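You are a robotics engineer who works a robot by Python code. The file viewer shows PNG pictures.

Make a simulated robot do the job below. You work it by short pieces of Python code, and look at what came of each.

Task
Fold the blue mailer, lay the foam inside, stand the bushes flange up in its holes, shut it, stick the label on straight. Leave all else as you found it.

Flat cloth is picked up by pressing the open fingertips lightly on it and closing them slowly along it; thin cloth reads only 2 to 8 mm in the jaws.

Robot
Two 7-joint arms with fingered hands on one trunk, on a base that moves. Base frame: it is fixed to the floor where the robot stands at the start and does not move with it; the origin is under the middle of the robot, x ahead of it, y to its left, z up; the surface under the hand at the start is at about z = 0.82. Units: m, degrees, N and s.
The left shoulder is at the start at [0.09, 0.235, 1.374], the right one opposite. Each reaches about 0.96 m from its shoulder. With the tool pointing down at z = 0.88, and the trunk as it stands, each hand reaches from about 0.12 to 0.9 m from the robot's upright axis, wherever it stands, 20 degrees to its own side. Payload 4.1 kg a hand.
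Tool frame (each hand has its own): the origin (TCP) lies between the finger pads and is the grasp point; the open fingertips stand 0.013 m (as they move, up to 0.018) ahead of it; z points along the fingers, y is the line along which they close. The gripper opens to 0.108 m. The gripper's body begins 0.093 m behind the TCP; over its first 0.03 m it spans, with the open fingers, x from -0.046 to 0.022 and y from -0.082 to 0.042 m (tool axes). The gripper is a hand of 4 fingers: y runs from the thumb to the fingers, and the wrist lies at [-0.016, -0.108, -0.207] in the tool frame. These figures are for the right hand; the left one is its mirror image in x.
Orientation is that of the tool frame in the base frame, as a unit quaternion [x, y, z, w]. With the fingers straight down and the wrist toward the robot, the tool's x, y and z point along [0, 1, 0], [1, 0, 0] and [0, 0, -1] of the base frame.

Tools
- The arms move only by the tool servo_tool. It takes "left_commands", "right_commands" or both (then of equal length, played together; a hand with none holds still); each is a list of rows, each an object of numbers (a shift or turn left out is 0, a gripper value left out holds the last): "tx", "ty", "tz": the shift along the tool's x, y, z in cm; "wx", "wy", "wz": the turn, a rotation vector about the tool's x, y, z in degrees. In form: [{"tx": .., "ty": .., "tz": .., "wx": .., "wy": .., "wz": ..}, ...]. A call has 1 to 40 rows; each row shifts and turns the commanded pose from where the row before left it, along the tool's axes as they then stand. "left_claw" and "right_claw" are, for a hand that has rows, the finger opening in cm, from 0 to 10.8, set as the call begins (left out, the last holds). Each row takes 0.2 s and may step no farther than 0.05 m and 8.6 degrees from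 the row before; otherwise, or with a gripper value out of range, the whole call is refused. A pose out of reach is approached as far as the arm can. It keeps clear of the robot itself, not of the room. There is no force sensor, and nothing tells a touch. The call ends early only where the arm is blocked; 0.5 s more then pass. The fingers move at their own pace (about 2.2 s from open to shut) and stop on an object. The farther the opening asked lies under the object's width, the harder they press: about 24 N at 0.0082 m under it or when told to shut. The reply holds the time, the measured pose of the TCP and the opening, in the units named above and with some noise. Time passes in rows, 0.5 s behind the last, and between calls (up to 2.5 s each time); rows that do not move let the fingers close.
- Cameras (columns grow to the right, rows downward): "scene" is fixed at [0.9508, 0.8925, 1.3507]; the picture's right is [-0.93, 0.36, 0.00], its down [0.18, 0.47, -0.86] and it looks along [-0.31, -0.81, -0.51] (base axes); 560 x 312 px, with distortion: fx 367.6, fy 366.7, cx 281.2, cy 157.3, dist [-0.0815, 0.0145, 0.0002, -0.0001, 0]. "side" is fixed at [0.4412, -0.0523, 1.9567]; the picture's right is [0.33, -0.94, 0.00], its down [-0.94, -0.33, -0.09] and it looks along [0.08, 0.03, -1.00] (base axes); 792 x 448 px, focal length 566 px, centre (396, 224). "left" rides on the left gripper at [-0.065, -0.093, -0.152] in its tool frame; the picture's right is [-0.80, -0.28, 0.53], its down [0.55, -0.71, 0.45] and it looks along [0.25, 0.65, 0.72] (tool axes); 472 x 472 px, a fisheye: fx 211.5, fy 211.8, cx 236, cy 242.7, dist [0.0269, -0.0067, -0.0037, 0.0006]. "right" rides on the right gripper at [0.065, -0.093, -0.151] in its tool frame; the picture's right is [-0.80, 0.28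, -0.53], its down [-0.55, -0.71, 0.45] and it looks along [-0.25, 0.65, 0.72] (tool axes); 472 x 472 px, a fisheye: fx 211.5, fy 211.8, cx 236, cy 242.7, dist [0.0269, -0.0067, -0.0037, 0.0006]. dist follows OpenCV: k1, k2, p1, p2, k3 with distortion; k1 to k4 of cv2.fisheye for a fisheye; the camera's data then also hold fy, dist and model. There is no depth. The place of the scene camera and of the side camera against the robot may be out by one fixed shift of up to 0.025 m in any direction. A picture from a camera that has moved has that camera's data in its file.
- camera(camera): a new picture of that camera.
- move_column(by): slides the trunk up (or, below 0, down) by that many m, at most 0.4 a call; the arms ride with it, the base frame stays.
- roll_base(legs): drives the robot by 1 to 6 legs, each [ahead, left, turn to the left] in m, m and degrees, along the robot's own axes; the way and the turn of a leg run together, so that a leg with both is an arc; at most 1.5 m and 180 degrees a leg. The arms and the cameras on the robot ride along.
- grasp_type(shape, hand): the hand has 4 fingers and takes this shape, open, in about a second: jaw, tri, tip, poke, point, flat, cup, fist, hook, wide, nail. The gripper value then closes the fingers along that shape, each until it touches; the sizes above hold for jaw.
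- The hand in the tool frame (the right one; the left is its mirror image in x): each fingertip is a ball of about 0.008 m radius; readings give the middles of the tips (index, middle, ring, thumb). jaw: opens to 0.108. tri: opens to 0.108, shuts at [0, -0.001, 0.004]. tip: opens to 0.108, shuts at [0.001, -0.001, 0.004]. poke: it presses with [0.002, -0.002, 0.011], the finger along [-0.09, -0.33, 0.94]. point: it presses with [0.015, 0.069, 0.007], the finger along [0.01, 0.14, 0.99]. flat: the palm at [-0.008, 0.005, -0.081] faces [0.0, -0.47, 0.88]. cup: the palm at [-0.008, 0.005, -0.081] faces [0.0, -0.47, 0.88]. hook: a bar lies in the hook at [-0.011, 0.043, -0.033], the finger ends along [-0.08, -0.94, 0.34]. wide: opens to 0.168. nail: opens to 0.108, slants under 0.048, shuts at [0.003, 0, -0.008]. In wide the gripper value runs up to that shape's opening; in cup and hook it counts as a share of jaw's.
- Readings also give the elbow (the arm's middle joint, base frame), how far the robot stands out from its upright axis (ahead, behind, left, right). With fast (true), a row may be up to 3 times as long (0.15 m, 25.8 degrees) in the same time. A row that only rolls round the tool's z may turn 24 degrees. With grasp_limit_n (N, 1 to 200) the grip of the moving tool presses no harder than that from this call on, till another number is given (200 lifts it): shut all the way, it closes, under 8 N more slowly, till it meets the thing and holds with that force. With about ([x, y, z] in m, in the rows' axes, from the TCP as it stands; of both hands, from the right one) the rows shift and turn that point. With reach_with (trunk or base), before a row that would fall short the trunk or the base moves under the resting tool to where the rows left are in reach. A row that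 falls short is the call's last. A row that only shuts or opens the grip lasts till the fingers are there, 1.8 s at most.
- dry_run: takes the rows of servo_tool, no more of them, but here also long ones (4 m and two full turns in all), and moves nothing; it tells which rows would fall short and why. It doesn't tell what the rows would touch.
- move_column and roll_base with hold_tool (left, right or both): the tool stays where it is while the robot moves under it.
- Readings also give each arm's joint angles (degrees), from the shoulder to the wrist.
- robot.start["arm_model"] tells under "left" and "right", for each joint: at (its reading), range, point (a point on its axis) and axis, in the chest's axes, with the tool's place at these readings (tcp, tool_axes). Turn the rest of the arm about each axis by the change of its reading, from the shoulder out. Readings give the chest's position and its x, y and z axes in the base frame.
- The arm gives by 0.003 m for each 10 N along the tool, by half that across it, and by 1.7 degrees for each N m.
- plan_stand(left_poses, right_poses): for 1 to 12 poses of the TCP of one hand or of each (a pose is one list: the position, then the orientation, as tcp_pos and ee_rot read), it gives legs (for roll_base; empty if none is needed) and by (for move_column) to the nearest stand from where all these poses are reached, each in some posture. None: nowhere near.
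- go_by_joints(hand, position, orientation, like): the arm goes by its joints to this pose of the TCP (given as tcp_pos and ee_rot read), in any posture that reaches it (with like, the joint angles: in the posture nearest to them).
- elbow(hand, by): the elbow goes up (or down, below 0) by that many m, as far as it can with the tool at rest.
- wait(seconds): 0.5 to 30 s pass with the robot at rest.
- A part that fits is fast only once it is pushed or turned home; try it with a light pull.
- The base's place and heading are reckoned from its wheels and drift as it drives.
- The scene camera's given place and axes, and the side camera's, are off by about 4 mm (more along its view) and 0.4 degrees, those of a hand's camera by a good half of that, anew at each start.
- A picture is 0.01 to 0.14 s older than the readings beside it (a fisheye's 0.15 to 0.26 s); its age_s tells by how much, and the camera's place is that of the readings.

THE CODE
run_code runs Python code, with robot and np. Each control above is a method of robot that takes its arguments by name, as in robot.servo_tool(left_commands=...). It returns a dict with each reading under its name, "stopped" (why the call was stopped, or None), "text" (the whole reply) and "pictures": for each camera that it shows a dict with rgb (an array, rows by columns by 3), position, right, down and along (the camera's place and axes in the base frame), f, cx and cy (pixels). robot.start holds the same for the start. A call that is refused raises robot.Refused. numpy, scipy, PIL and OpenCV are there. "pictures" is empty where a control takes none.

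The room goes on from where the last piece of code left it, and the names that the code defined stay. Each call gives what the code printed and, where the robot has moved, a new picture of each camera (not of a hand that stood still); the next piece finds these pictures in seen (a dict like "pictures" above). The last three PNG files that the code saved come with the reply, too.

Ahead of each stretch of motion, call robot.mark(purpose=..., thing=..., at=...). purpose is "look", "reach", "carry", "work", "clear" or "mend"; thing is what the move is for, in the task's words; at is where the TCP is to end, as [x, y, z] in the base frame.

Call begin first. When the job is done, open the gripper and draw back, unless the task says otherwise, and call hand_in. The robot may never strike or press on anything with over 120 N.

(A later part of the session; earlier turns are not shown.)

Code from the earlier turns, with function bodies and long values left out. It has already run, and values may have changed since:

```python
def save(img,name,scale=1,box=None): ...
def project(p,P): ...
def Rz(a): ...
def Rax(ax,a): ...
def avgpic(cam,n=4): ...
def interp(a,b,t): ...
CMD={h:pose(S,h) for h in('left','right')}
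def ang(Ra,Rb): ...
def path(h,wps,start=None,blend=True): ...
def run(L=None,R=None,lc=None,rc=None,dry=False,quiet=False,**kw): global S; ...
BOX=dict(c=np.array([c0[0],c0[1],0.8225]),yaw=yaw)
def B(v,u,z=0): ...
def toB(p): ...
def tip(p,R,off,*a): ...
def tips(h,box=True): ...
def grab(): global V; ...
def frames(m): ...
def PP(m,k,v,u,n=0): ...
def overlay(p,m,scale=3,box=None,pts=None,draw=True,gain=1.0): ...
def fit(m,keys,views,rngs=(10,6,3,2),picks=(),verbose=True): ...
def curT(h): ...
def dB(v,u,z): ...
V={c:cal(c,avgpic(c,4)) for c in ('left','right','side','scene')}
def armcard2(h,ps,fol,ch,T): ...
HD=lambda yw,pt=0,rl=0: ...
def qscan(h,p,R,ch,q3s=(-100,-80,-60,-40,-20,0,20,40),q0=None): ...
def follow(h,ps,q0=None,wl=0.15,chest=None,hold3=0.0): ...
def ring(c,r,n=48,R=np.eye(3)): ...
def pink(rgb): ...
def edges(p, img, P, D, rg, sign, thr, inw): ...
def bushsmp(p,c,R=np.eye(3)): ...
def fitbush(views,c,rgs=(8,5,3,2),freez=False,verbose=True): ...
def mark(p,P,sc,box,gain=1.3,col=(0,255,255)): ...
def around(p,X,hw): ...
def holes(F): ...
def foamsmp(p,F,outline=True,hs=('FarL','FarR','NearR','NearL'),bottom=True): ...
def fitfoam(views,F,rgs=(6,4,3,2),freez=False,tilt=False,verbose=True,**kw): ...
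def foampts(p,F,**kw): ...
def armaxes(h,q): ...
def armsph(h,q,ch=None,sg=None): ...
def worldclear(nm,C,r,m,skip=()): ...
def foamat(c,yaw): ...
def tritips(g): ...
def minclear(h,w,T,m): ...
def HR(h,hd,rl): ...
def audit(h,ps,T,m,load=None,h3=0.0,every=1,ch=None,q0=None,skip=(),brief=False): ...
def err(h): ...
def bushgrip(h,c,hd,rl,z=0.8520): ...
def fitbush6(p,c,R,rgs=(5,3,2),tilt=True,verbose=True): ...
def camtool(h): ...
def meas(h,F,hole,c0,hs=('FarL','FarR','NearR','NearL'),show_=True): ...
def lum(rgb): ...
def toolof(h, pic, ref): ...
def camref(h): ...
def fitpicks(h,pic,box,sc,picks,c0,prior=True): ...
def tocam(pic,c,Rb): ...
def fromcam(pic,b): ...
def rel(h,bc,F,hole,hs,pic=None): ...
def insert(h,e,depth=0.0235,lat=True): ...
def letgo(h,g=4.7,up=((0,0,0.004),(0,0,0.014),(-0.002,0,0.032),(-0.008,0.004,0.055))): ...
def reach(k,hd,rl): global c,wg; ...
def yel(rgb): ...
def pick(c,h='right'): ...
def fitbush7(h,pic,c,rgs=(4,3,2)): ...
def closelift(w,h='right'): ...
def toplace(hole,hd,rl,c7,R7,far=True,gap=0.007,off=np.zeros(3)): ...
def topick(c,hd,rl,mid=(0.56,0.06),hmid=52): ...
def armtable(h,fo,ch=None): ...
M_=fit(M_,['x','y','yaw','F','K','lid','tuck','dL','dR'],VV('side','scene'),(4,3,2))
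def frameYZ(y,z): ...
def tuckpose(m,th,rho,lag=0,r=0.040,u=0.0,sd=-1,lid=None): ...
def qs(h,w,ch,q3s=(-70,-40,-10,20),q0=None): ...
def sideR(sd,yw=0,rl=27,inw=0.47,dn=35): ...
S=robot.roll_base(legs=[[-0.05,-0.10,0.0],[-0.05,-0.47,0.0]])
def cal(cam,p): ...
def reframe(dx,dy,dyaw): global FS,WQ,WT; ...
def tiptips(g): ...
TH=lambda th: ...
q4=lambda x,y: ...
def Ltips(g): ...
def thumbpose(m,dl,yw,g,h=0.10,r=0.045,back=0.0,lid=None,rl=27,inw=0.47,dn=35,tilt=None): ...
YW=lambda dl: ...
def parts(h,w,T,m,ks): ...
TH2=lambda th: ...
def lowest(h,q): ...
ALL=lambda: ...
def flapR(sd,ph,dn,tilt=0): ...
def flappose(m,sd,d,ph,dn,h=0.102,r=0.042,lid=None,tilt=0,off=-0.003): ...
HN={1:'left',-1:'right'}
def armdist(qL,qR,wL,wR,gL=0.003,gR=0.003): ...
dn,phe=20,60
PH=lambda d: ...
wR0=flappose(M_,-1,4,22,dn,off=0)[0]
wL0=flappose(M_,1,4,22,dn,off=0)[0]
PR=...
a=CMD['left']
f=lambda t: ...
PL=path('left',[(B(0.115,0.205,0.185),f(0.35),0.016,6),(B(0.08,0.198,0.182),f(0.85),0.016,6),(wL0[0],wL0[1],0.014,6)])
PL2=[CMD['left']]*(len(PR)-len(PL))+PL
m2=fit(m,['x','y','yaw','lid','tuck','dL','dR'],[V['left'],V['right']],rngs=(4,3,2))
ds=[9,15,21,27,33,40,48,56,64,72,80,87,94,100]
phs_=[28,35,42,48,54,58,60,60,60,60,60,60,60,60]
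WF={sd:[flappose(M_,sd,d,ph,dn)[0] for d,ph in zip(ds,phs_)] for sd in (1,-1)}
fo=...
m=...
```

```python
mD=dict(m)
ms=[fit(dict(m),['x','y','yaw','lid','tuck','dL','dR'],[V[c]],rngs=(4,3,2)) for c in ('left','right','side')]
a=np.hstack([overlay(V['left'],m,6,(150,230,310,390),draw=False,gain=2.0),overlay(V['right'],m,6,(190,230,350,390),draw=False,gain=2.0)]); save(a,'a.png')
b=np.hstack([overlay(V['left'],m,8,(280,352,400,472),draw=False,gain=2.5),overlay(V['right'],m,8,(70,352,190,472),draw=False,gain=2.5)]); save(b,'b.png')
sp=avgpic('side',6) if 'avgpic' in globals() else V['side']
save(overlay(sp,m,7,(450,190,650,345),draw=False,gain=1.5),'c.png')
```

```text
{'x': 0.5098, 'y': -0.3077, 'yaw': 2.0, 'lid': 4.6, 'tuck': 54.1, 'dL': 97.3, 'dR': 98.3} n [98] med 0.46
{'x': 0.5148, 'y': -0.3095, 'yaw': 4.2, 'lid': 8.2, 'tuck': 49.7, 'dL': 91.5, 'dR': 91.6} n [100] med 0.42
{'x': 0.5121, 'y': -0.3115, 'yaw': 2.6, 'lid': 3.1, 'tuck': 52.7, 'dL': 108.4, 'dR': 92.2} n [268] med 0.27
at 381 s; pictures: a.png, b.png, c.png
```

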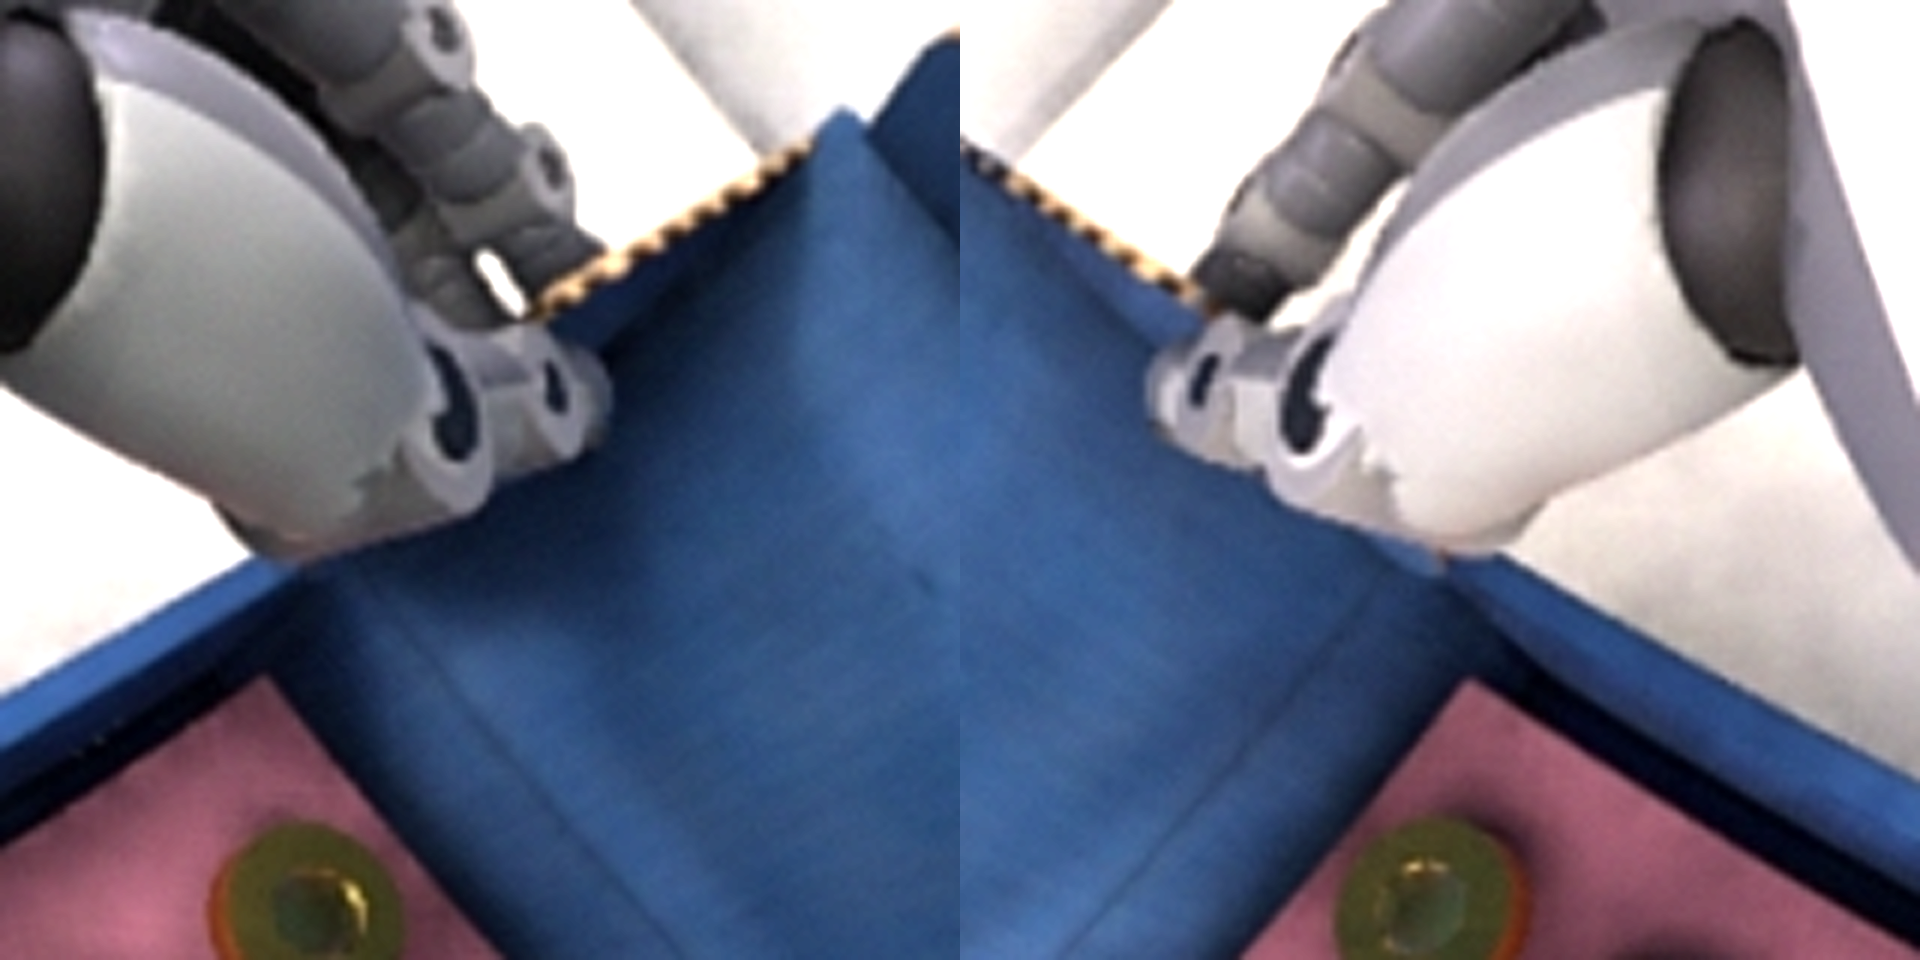

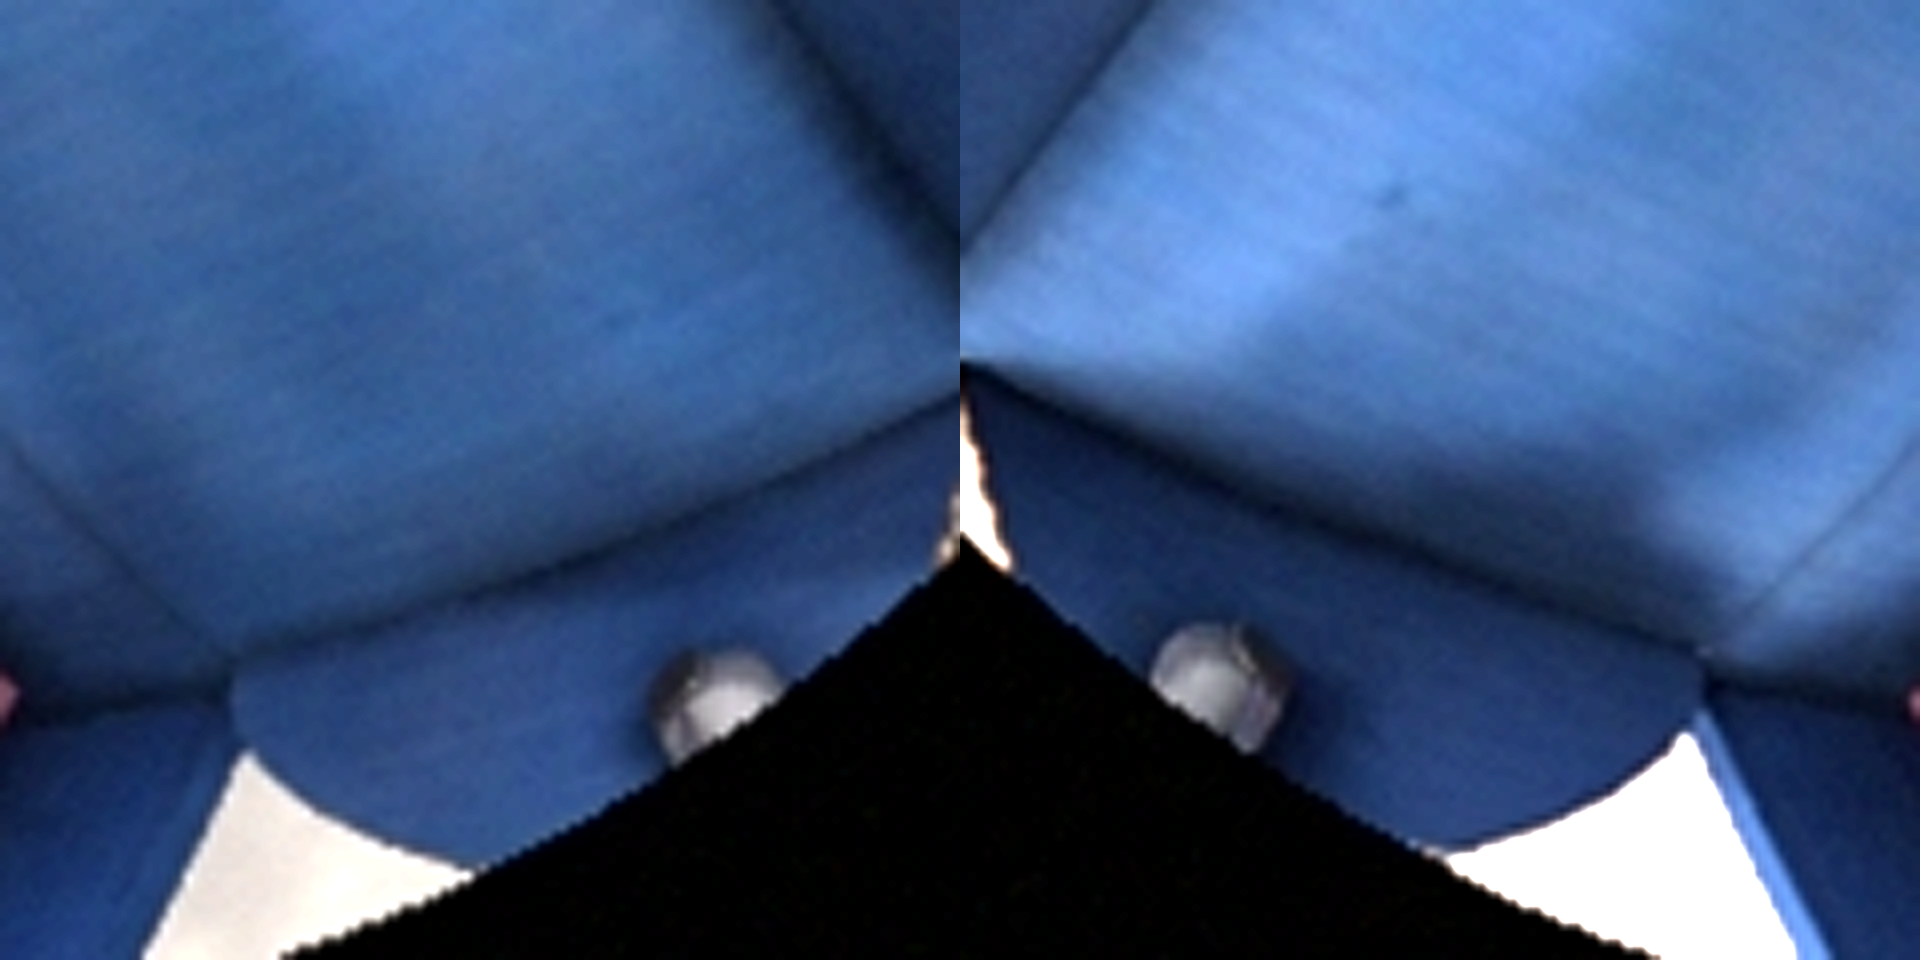

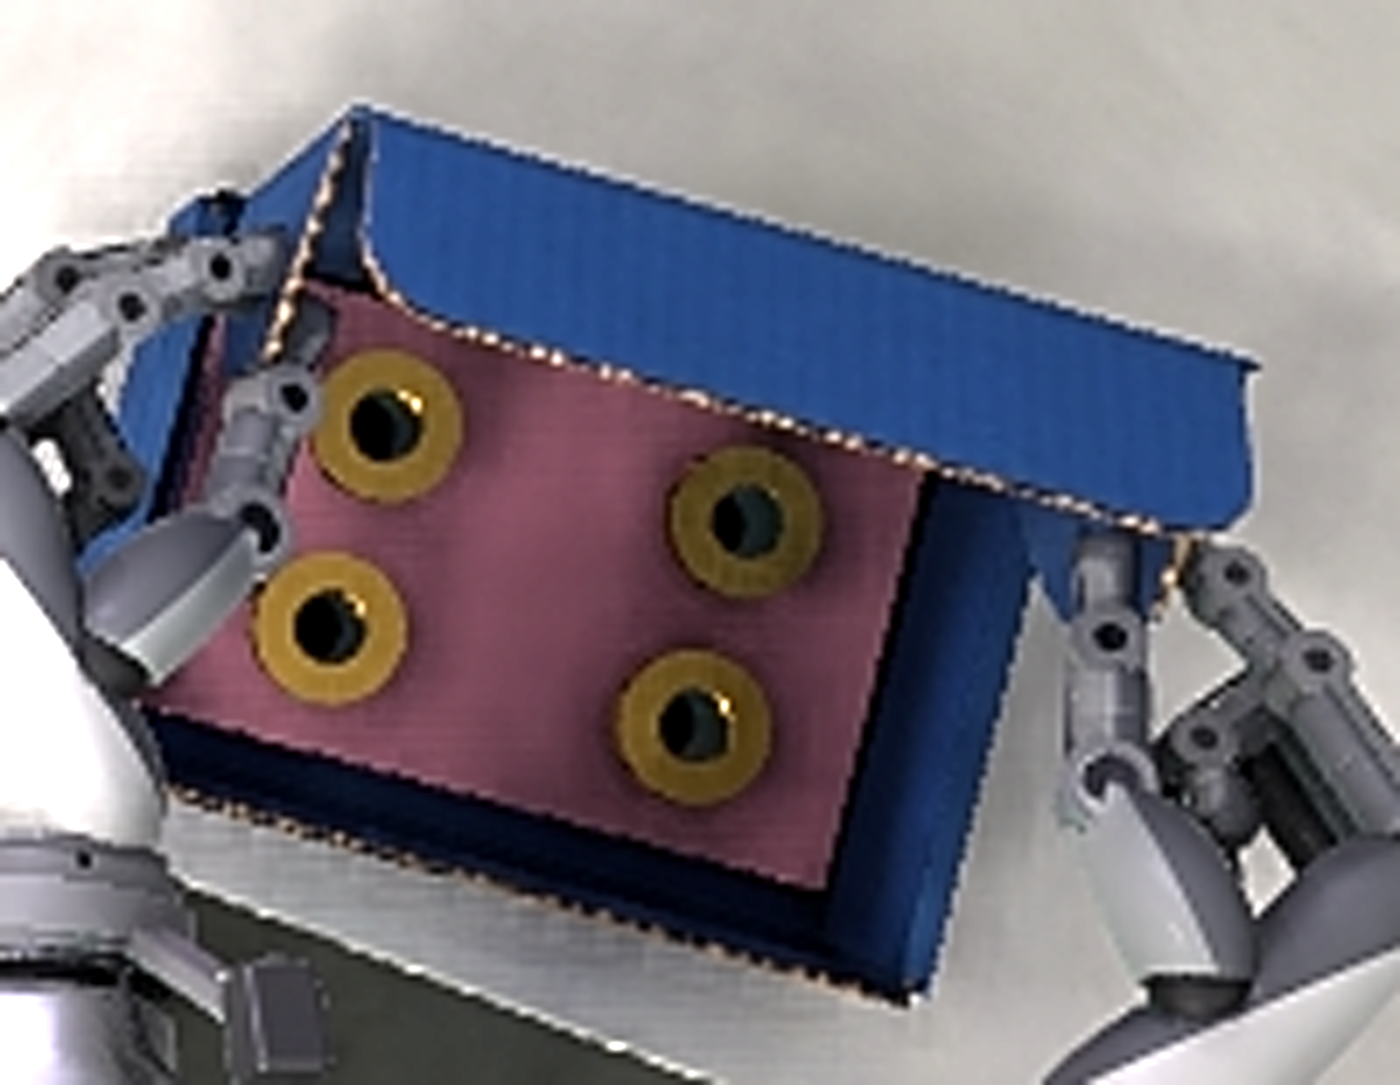

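```python
M_.update(x=0.5125,y=-0.310,yaw=2.9,K=84.5,lid=4.5,tuck=55,dL=91,dR=91); BOX['c'][:2]=[M_['x'],M_['y']]; BOX['yaw']=M_['yaw']
def pinchc(h):
    T=tips(h,False); return (T[3]+(T[0] if h=='right' else (T[0]+T[1])/2))/2
hg=PP(M_,'lid',0.147,0); axh=dB(0,-1,0)
lam=[1,4,9,15,21,27,32,37,41,44]; inw=[0.002,0.004]+[0.004]*8
WT_={}
for sd in (1,-1):
    h=HN[sd]; c=pinchc(h); print(h,np.round(toB(c),4),np.round(toB(hg),4))
    WT_[sd]=[(CMD[h][0]+(hg+Rax(axh,l)@(c-hg)-c)+dB(0,-sd*i,0),CMD[h][1]) for l,i in zip(lam,inw)]
    fo=follow(h,WT_[sd]); mm=dict(M_,lid=4.5+44,dL=95,dR=95)
    print(np.round(toB(WT_[sd][-1][0]),3),fo[-1],max(o[1] for o in fo),parts(h,(WT_[sd][-1][0]+dB(0,sd*0.007,0),WT_[sd][-1][1]),curT(h),mm,['lid','tuck','tR' if sd<0 else 'tL','F']))
d=run(L=WT_[1],R=WT_[-1],dry=True)
```

```text
left [0.0419 0.1118 0.1699] [0.0833 0.     0.0692]
[-0.018  0.104  0.114] ([-16, 4, -30, 97, -79, -38, 161], 1, 0.0) 2 lid:idxT 23 | tuck:thb 23 | tL:midT 23 | F:rngT 44
right [ 0.0406 -0.1071  0.1736] [0.0833 0.     0.0692]
[-0.02  -0.101  0.112] ([-15, 1, -30, 94, -79, -31, 158], 2, 0.0) 3 lid:idxT 31 | tuck:thb 25 | tR:idxT 35 | F:rngT 41
every row is in reach
left fingertips at the last pose, as now bent (base frame): [[0.5, -0.203, 0.944], [0.493, -0.201, 0.925], [0.422, -0.174, 0.936], [0.489, -0.217, 0.937]]
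right fingertips at the last pose, as now bent (base frame): [[0.504, -0.416, 0.936], [0.443, -0.445, 0.948], [0.431, -0.451, 0.934], [0.494, -0.404, 0.935]]
at 381 s; pictures: scene, side
```

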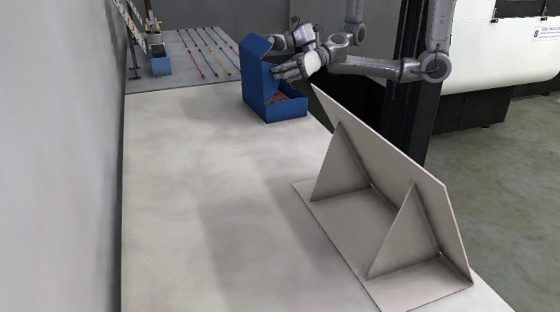

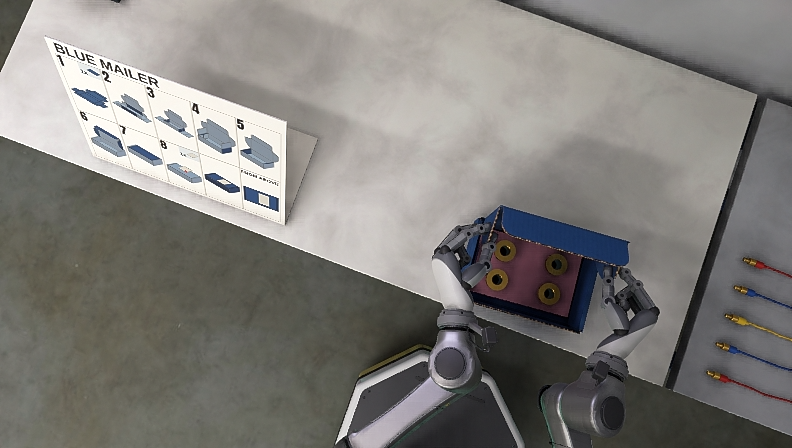

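```python
lam=[1,4,9,15,21,27,33,38,43,47]
for sd in (1,-1):
    h=HN[sd]; c=pinchc(h)
    WT_[sd]=[(CMD[h][0]+(hg+Rax(axh,l)@(c-hg)-c)+dB(0,-sd*i,0),CMD[h][1]) for l,i in zip(lam,inw)]
robot.mark(purpose='work',thing='blue mailer (lid)',at=np.round(WT_[-1][-1][0],3).tolist())
run(L=WT_[1],R=WT_[-1])
grab()
m=fit(dict(M_,lid=51,dL=95,dR=95),['lid','tuck'],ALL(),rngs=(14,10,6,4))
m=fit(m,['x','y','yaw','K','lid','tuck'],ALL(),rngs=(6,4,3,2))
save(overlay(V['side'],m,3,around(V['side'],B(0.03,0,0.1),150)),'a.png')
save(np.hstack([overlay(V['left'],m,2,gain=1.4),overlay(V['right'],m,2,gain=1.4)]),'b.png')
save(overlay(V['scene'],m,7,around(V['scene'],B(0.0,0,0.1),60),draw=False,gain=1.4),'c.png')
for h,k in (('left','dL'),('right','dR')):
    Rt,tt=frames(m)[k]; print(h,[np.round(Rt.T@(t-tt),4).tolist() for t in tips(h,False)])
```

```text
left tcp [ 0.4869 -0.1994  0.9339] err mm [-0.1  7.4  2. ] deg 1.6 gap 0.0024 q [-13, 10, -36, 97, -78, -47, 167] elbow [-0.02 -0.04  1.01]
right tcp [ 0.4926 -0.4167  0.934 ] err mm [-2.6 -4.3  4.2] deg 1.6 gap 0.002 q [-14, 6, -34, 95, -80, -36, 163] elbow [-0.03 -0.58  1.01]
{'lid': 47.3, 'tuck': 46.7} n [114, 125, 294, 280] med 0.99
{'x': 0.5104, 'y': -0.3097, 'yaw': 2.0, 'K': 82.4, 'lid': 49.2, 'tuck': 45.9} n [104, 122, 281, 270] med 0.58
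left [[0.2473, 0.1451, -0.0081], [0.2378, 0.1635, -0.0113], [0.2929, 0.2108, -0.0413], [0.2497, 0.1639, 0.0045]]
right [[0.2438, -0.1548, -0.0047], [0.2953, -0.1928, -0.0326], [0.2931, -0.2106, -0.0389], [0.2504, -0.1645, 0.0064]]
at 383 s; pictures: scene, right, left, side, a.png, b.png, c.png
```

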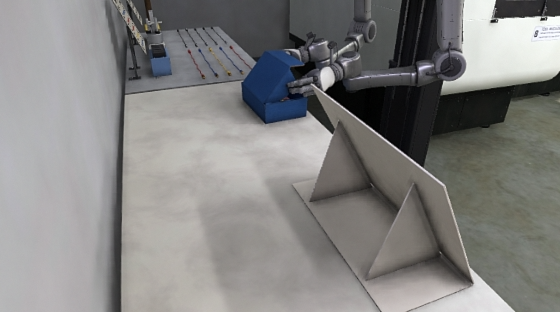

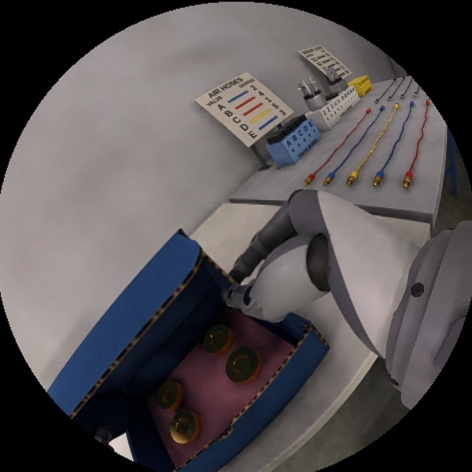

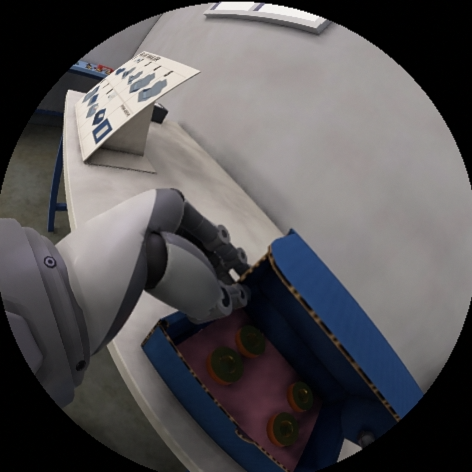

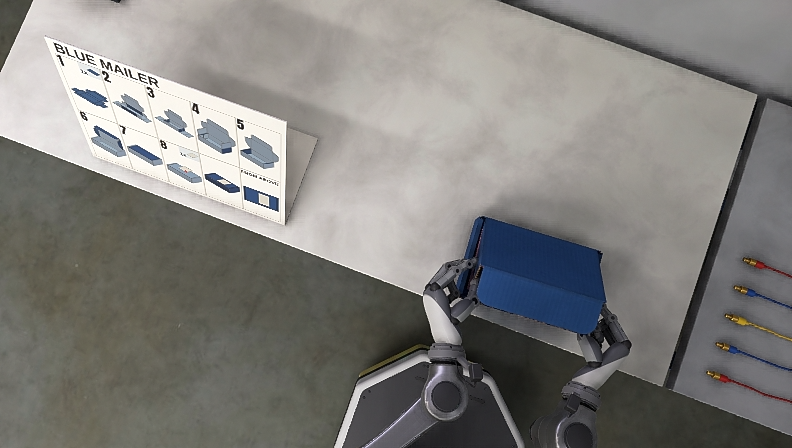

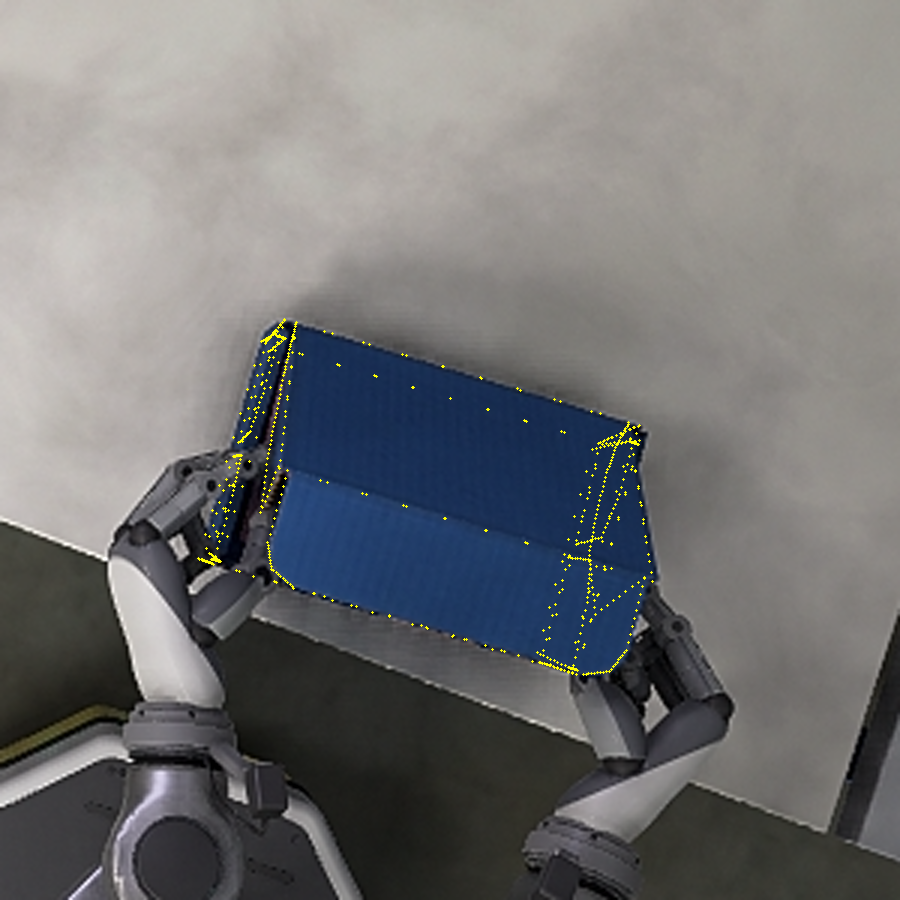

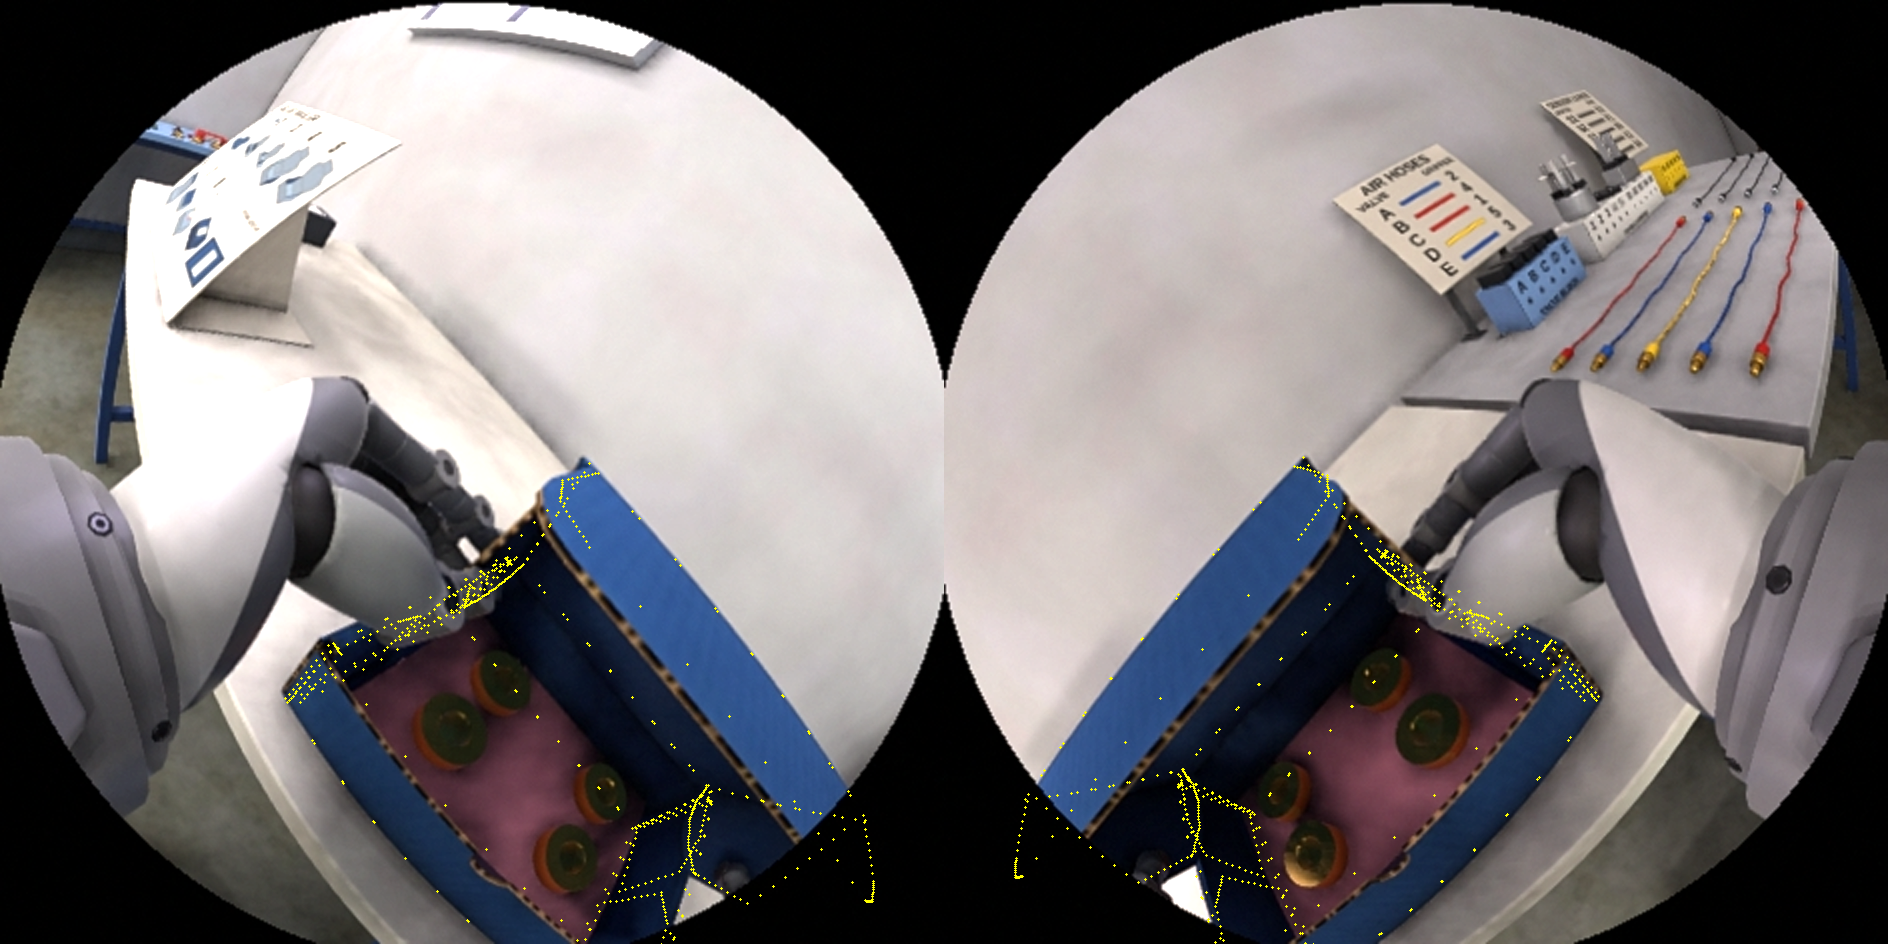

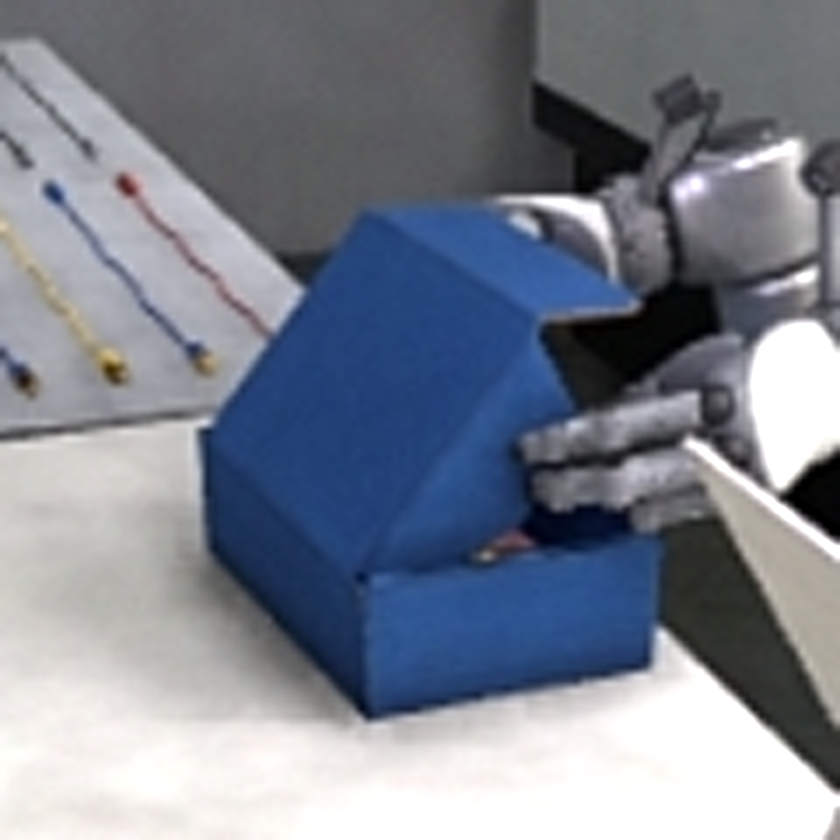

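```python
mE=dict(m)
m2=fit(dict(m,tuck=52),['x','y','yaw','K','lid'],[V['left'],V['right']],rngs=(4,3,2))
# tuck angle from its free edge, picked in the hand cameras
for th in (46,50,54,58):
    mm=dict(m,tuck=th); print(th,np.round(project(V['left'],np.array([PP(mm,'tuck',0.358,0.04)]))*2),np.round(project(V['right'],np.array([PP(mm,'tuck',0.358,-0.04)]))*2+[944,0]))
ims=[]
for c in ('left','right'):
    P=np.array([PP(dict(m,tuck=th),'tuck',0.358,u) for th in (46,52,58) for u in np.linspace(-0.085,0.085,40)]+[PP(m,'F',-0.146,u) for u in np.linspace(-0.115,0.115,40)])
    ims.append(mark(V[c],P,4,(130,220,430,470) if c=='left' else (40,220,340,470)))
save(np.hstack(ims),'a.png')
M_.update({k:m[k] for k in ('x','y','yaw','K','lid')}); M_.update(tuck=52,dL=92,dR=88); BOX['c'][:2]=[M_['x'],M_['y']]; BOX['yaw']=M_['yaw']
def CR_(a,e,rho):
    a,e,rho=np.radians([a,e,rho]); return Rz(BOX['yaw'])@frameYZ([np.cos(e)*np.cos(a),np.cos(e)*np.sin(a),np.sin(e)],[0,np.sin(rho),-np.cos(rho)])
g=0.07
for a in (0,15,30):
  for e in (0,15):
    for rho in (0,20,35):
        R=CR_(a,e,rho); T=tiptips(g)
        ws=[tip(B(v,-0.025,z),R,T[3]) for v,z in ((-0.066,0.195),(-0.06,0.13),(-0.067,0.085),(-0.10,0.06))]
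        fo=follow('right',path('right',[ws[0]])); f2=follow('right',ws,q0=fo[-1][0])
        print(a,e,rho,len(fo),max(o[1] for o in fo),max(o[2] for o in fo),f2[0][0],f2[-1][0],max(o[2] for o in f2),lowest('right',f2[-1][0])[2])
```

```text
{'x': 0.5093, 'y': -0.3091, 'yaw': 1.2, 'K': 90.0, 'lid': 40.7} n [108, 120] med 0.73
46 [[703. 684.]] [[1185.  668.]]
50 [[689. 693.]] [[1198.  677.]]
54 [[675. 701.]] [[1211.  685.]]
58 [[662. 707.]] [[1224.  691.]]
0 0 0 12 16 0.1 [30, 15, -56, 118, 1, -102, 63] [20, 17, -65, 106, -9, -84, 70] 0.0 208
0 0 20 11 14 0.0 [30, 30, -58, 124, 11, -81, 81] [18, 28, -65, 111, -3, -63, 82] 0.0 198
0 0 35 10 13 0.0 [29, 39, -62, 124, 12, -59, 94] [16, 33, -64, 109, -2, -43, 92] 0.0 173
0 15 0 12 14 0.0 [20, 11, -56, 119, -22, -92, 57] [9, 15, -62, 105, -32, -74, 69] 0.0 196
0 15 20 10 13 0.0 [22, 29, -60, 125, -10, -72, 79] [10, 27, -63, 109, -26, -53, 86] 0.0 183
0 15 35 9 11 0.0 [23, 39, -64, 123, -10, -51, 97] [8, 31, -60, 105, -27, -32, 98] 0.0 152
15 0 0 14 14 0.0 [37, 25, -64, 121, 13, -92, 64] [27, 24, -72, 109, -1, -75, 67] 0.0 209
15 0 20 12 13 0.0 [41, 39, -68, 124, 22, -66, 79] [28, 34, -73, 110, 7, -53, 78] 0.0 189
15 0 35 11 12 0.0 [44, 47, -75, 121, 22, -43, 92] [29, 39, -76, 107, 9, -33, 88] 0.0 163
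15 15 0 13 12 0.0 [28, 24, -64, 124, -9, -83, 60] [17, 24, -70, 109, -23, -65, 68] 0.0 198
15 15 20 12 10 0.0 [33, 39, -69, 125, 0, -59, 82] [19, 34, -70, 109, -17, -43, 83] 0.0 171
15 15 35 11 9 0.0 [36, 47, -74, 120, -4, -37, 99] [19, 38, -69, 104, -18, -23, 95] 0.0 137
30 0 0 15 12 0.0 [47, 33, -72, 123, 22, -77, 62] [34, 30, -80, 110, 6, -65, 63] 0.0 202
30 0 20 14 11 0.0 [53, 44, -80, 122, 30, -51, 74] [39, 37, -83, 109, 15, -43, 72] 0.0 189
30 0 35 13 10 0.0 [61, 49, -92, 117, 29, -27, 88] [43, 41, -90, 104, 17, -23, 83] 0.0 156
30 15 0 14 10 0.0 [38, 35, -73, 126, 1, -69, 64] [25, 32, -77, 110, -16, -54, 67] 0.0 185
30 15 20 13 9 0.0 [46, 46, -81, 123, 5, -44, 83] [29, 39, -80, 108, -11, -33, 81] 0.0 161
30 15 35 13 8 0.0 [50, 51, -87, 117, -2, -23, 100] [31, 41, -80, 101, -13, -15, 93] 0.0 125
at 383 s; pictures: none, as the robot has not moved
```

```python
save(np.hstack(ims),'d.png')
RC=CR_(0,10,28); gC=0.068; TC=tiptips(gC)
a=CMD['right']; f=lambda t: interp(a,(a[0],RC),t)[1]; print(ang(a[1],RC),np.round(toB(a[0]),3))
wC=tip(B(-0.066,-0.03,0.197),RC,TC[3]); print(np.round(toB(wC[0]),3))
PR=path('right',[(B(-0.032,-0.113,0.114),f(0.03),0.009,7.5),(B(-0.058,-0.124,0.128),f(0.2),0.016,7.5),(B(-0.068,-0.128,0.175),f(0.55),0.022,7.5),(B(-0.05,-0.10,0.212),f(0.85),0.024,7.5),(wC[0],RC,0.024,7.5)])
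fo=follow('right',PR)
for i,(w,o) in enumerate(zip(PR,fo)):
    g=min(gC,0.002+0.045*0.2*(i+0.5)); T=tiptips(g)
    print(i,round(g,3),np.round(toB(w[0]),3),o[1:],np.round(toB(w[0]+w[1]@T[3]),3),parts('right',w,T,M_,['lid','tuck','dR','tR','F']),armdist(S['left_joint angles'],o[0],CMD['left'],w,gR=g)[2])
```

```text
68.74570406380562 [-0.019 -0.102  0.106]
[-0.026 -0.029  0.208]
0 0.006 [-0.025 -0.107  0.11 ] (3, 0.0) [-0.028 -0.096  0.109] lid:idxT 40 | tuck:thb 36 | dR:idxT -7 | tR:idxT 31 | F:rngT 39 110
1 0.015 [-0.031 -0.112  0.113] (3, 0.0) [-0.036 -0.097  0.112] lid:idxT 41 | tuck:thb 37 | dR:idxT 2 | tR:idxT 35 | F:thbT 43 117
2 0.025 [-0.042 -0.117  0.119] (8, 0.0) [-0.051 -0.099  0.117] lid:idxT 45 | tuck:thbT 37 | dR:thbT 9 | tR:thbT 41 | F:thbT 45 128
3 0.034 [-0.054 -0.122  0.126] (8, 0.0) [-0.068 -0.102  0.122] lid:idxT 50 | tuck:thbT 38 | dR:idxT 17 | tR:thbT 45 | F:thbT 45 140
4 0.042 [-0.06  -0.125  0.137] (9, 0.0) [-0.079 -0.103  0.132] lid:idxT 45 | tuck:thbT 34 | dR:idxT 23 | tR:thbT 54 | F:thbT 54 152
5 0.051 [-0.063 -0.126  0.151] (9, 0.0) [-0.088 -0.104  0.143] lid:idxT 38 | tuck:thbT 29 | dR:idxT 26 | tR:thbT 66 | F:thbT 66 165
6 0.06 [-0.066 -0.127  0.165] (8, 0.0) [-0.097 -0.107  0.155] lid:idxT 31 | tuck:thbT 27 | dR:idxT 29 | tR:thbT 79 | F:thbT 79 181
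7 0.068 [-0.066 -0.125  0.178] (7, 0.0) [-0.102 -0.108  0.166] lid:idxT 25 | tuck:thbT 26 | dR:idxT 28 | tR:thbT 92 | F:thbT 92 181
8 0.068 [-0.06  -0.116  0.191] (7, 0.0) [-0.098 -0.103  0.178] lid:idxT 16 | tuck:idxT 19 | dR:idxT 21 | tR:thbT 103 | F:thbT 103 175
9 0.068 [-0.054 -0.106  0.204] (8, 0.0) [-0.093 -0.098  0.191] lid:idxT 20 | tuck:thbT 17 | dR:idxT 26 | tR:thbT 115 | F:thbT 115 170
10 0.068 [-0.047 -0.093  0.212] (6, 0.0) [-0.087 -0.088  0.199] lid:idxT 28 | tuck:thbT 17 | dR:idxT 35 | tR:thbT 124 | F:thbT 122 162
11 0.068 [-0.04  -0.071  0.21 ] (4, 0.0) [-0.08  -0.069  0.198] lid:idxT 29 | tuck:thbT 14 | dR:idxT 47 | tR:thbT 128 | F:thbT 121 150
12 0.068 [-0.033 -0.05   0.209] (4, 0.0) [-0.073 -0.049  0.198] lid:idxT 31 | tuck:thbT 12 | dR:rngT 63 | tR:thbT 134 | F:thbT 120 138
13 0.068 [-0.026 -0.029  0.208] (4, 0.0) [-0.066 -0.03   0.197] lid:idxT 35 | tuck:thbT 11 | dR:rngT 69 | tR:thbT 143 | F:thbT 120 122
at 383 s; pictures: none, as the robot has not moved
```

```python
wC=tip(B(-0.064,-0.02,0.186),RC,TC[3])
PR=path('right',[(B(-0.032,-0.113,0.114),f(0.03),0.009,7.5),(B(-0.058,-0.124,0.128),f(0.2),0.018,7.5),(B(-0.068,-0.128,0.175),f(0.55),0.024,7.5),(B(-0.05,-0.10,0.212),f(0.85),0.026,7.5),(B(-0.03,-0.045,0.21),RC,0.028,7.5),(wC[0],RC,0.016,7.5)])
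PL=path('left',[(CMD['left'][0]+dB(0,0.005,0.001),None,0.0025)])
robot.mark(purpose='reach',thing='blue mailer (tuck flap of the lid)',at=np.round(wC[0],3).tolist())
run(L=PL,R=PR,rc=gC*100)
grab()
m=fit(dict(M_),['x','y','yaw','K','lid','tuck'],ALL(),rngs=(10,6,4,3,2))
save(overlay(V['side'],m,3,around(V['side'],B(0.03,0,0.1),150)),'a.png')
save(np.hstack([overlay(V['left'],m,2,gain=1.4),overlay(V['right'],m,2,gain=1.4)]),'b.png')
save(overlay(V['scene'],m,7,around(V['scene'],B(0.0,0,0.1),60),draw=True,gain=1.4),'c.png')
for h,k in (('left','dL'),('right','tuck')):
    Rt,tt=frames(m)[k]; print(h,[np.round(Rt.T@(t-tt),4).tolist() for t in tips(h,False)])
```

```text
left tcp [ 0.4885 -0.2007  0.9331] err mm [1.6 1.1 0.2] deg 0.6 gap 0.0013 q [-13, 11, -36, 98, -76, -46, 166] elbow [-0.02 -0.03  1.01]
right tcp [ 0.4851 -0.3295  1.0207] err mm [-2.4 -0.2 -0.1] deg 0.2 gap 0.0686 q [27, 36, -66, 125, -4, -64, 93] elbow [ 0.23 -0.76  1.11]
{'x': 0.5093, 'y': -0.317, 'yaw': -1.9, 'K': 86.7, 'lid': 45.0, 'tuck': 50.6} n [100, 213, 224, 282] med 0.72
left [[0.2466, 0.1498, -0.0088], [0.2382, 0.1662, -0.0116], [0.2937, 0.2141, -0.0367], [0.2488, 0.1635, 0.0019]]
right [[0.2589, -0.0087, -0.0187], [0.3079, -0.0463, -0.0561], [0.3101, -0.0666, -0.0552], [0.3413, -0.0185, -0.007]]
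at 386 s; pictures: scene, right, side, a.png, b.png, c.png
```

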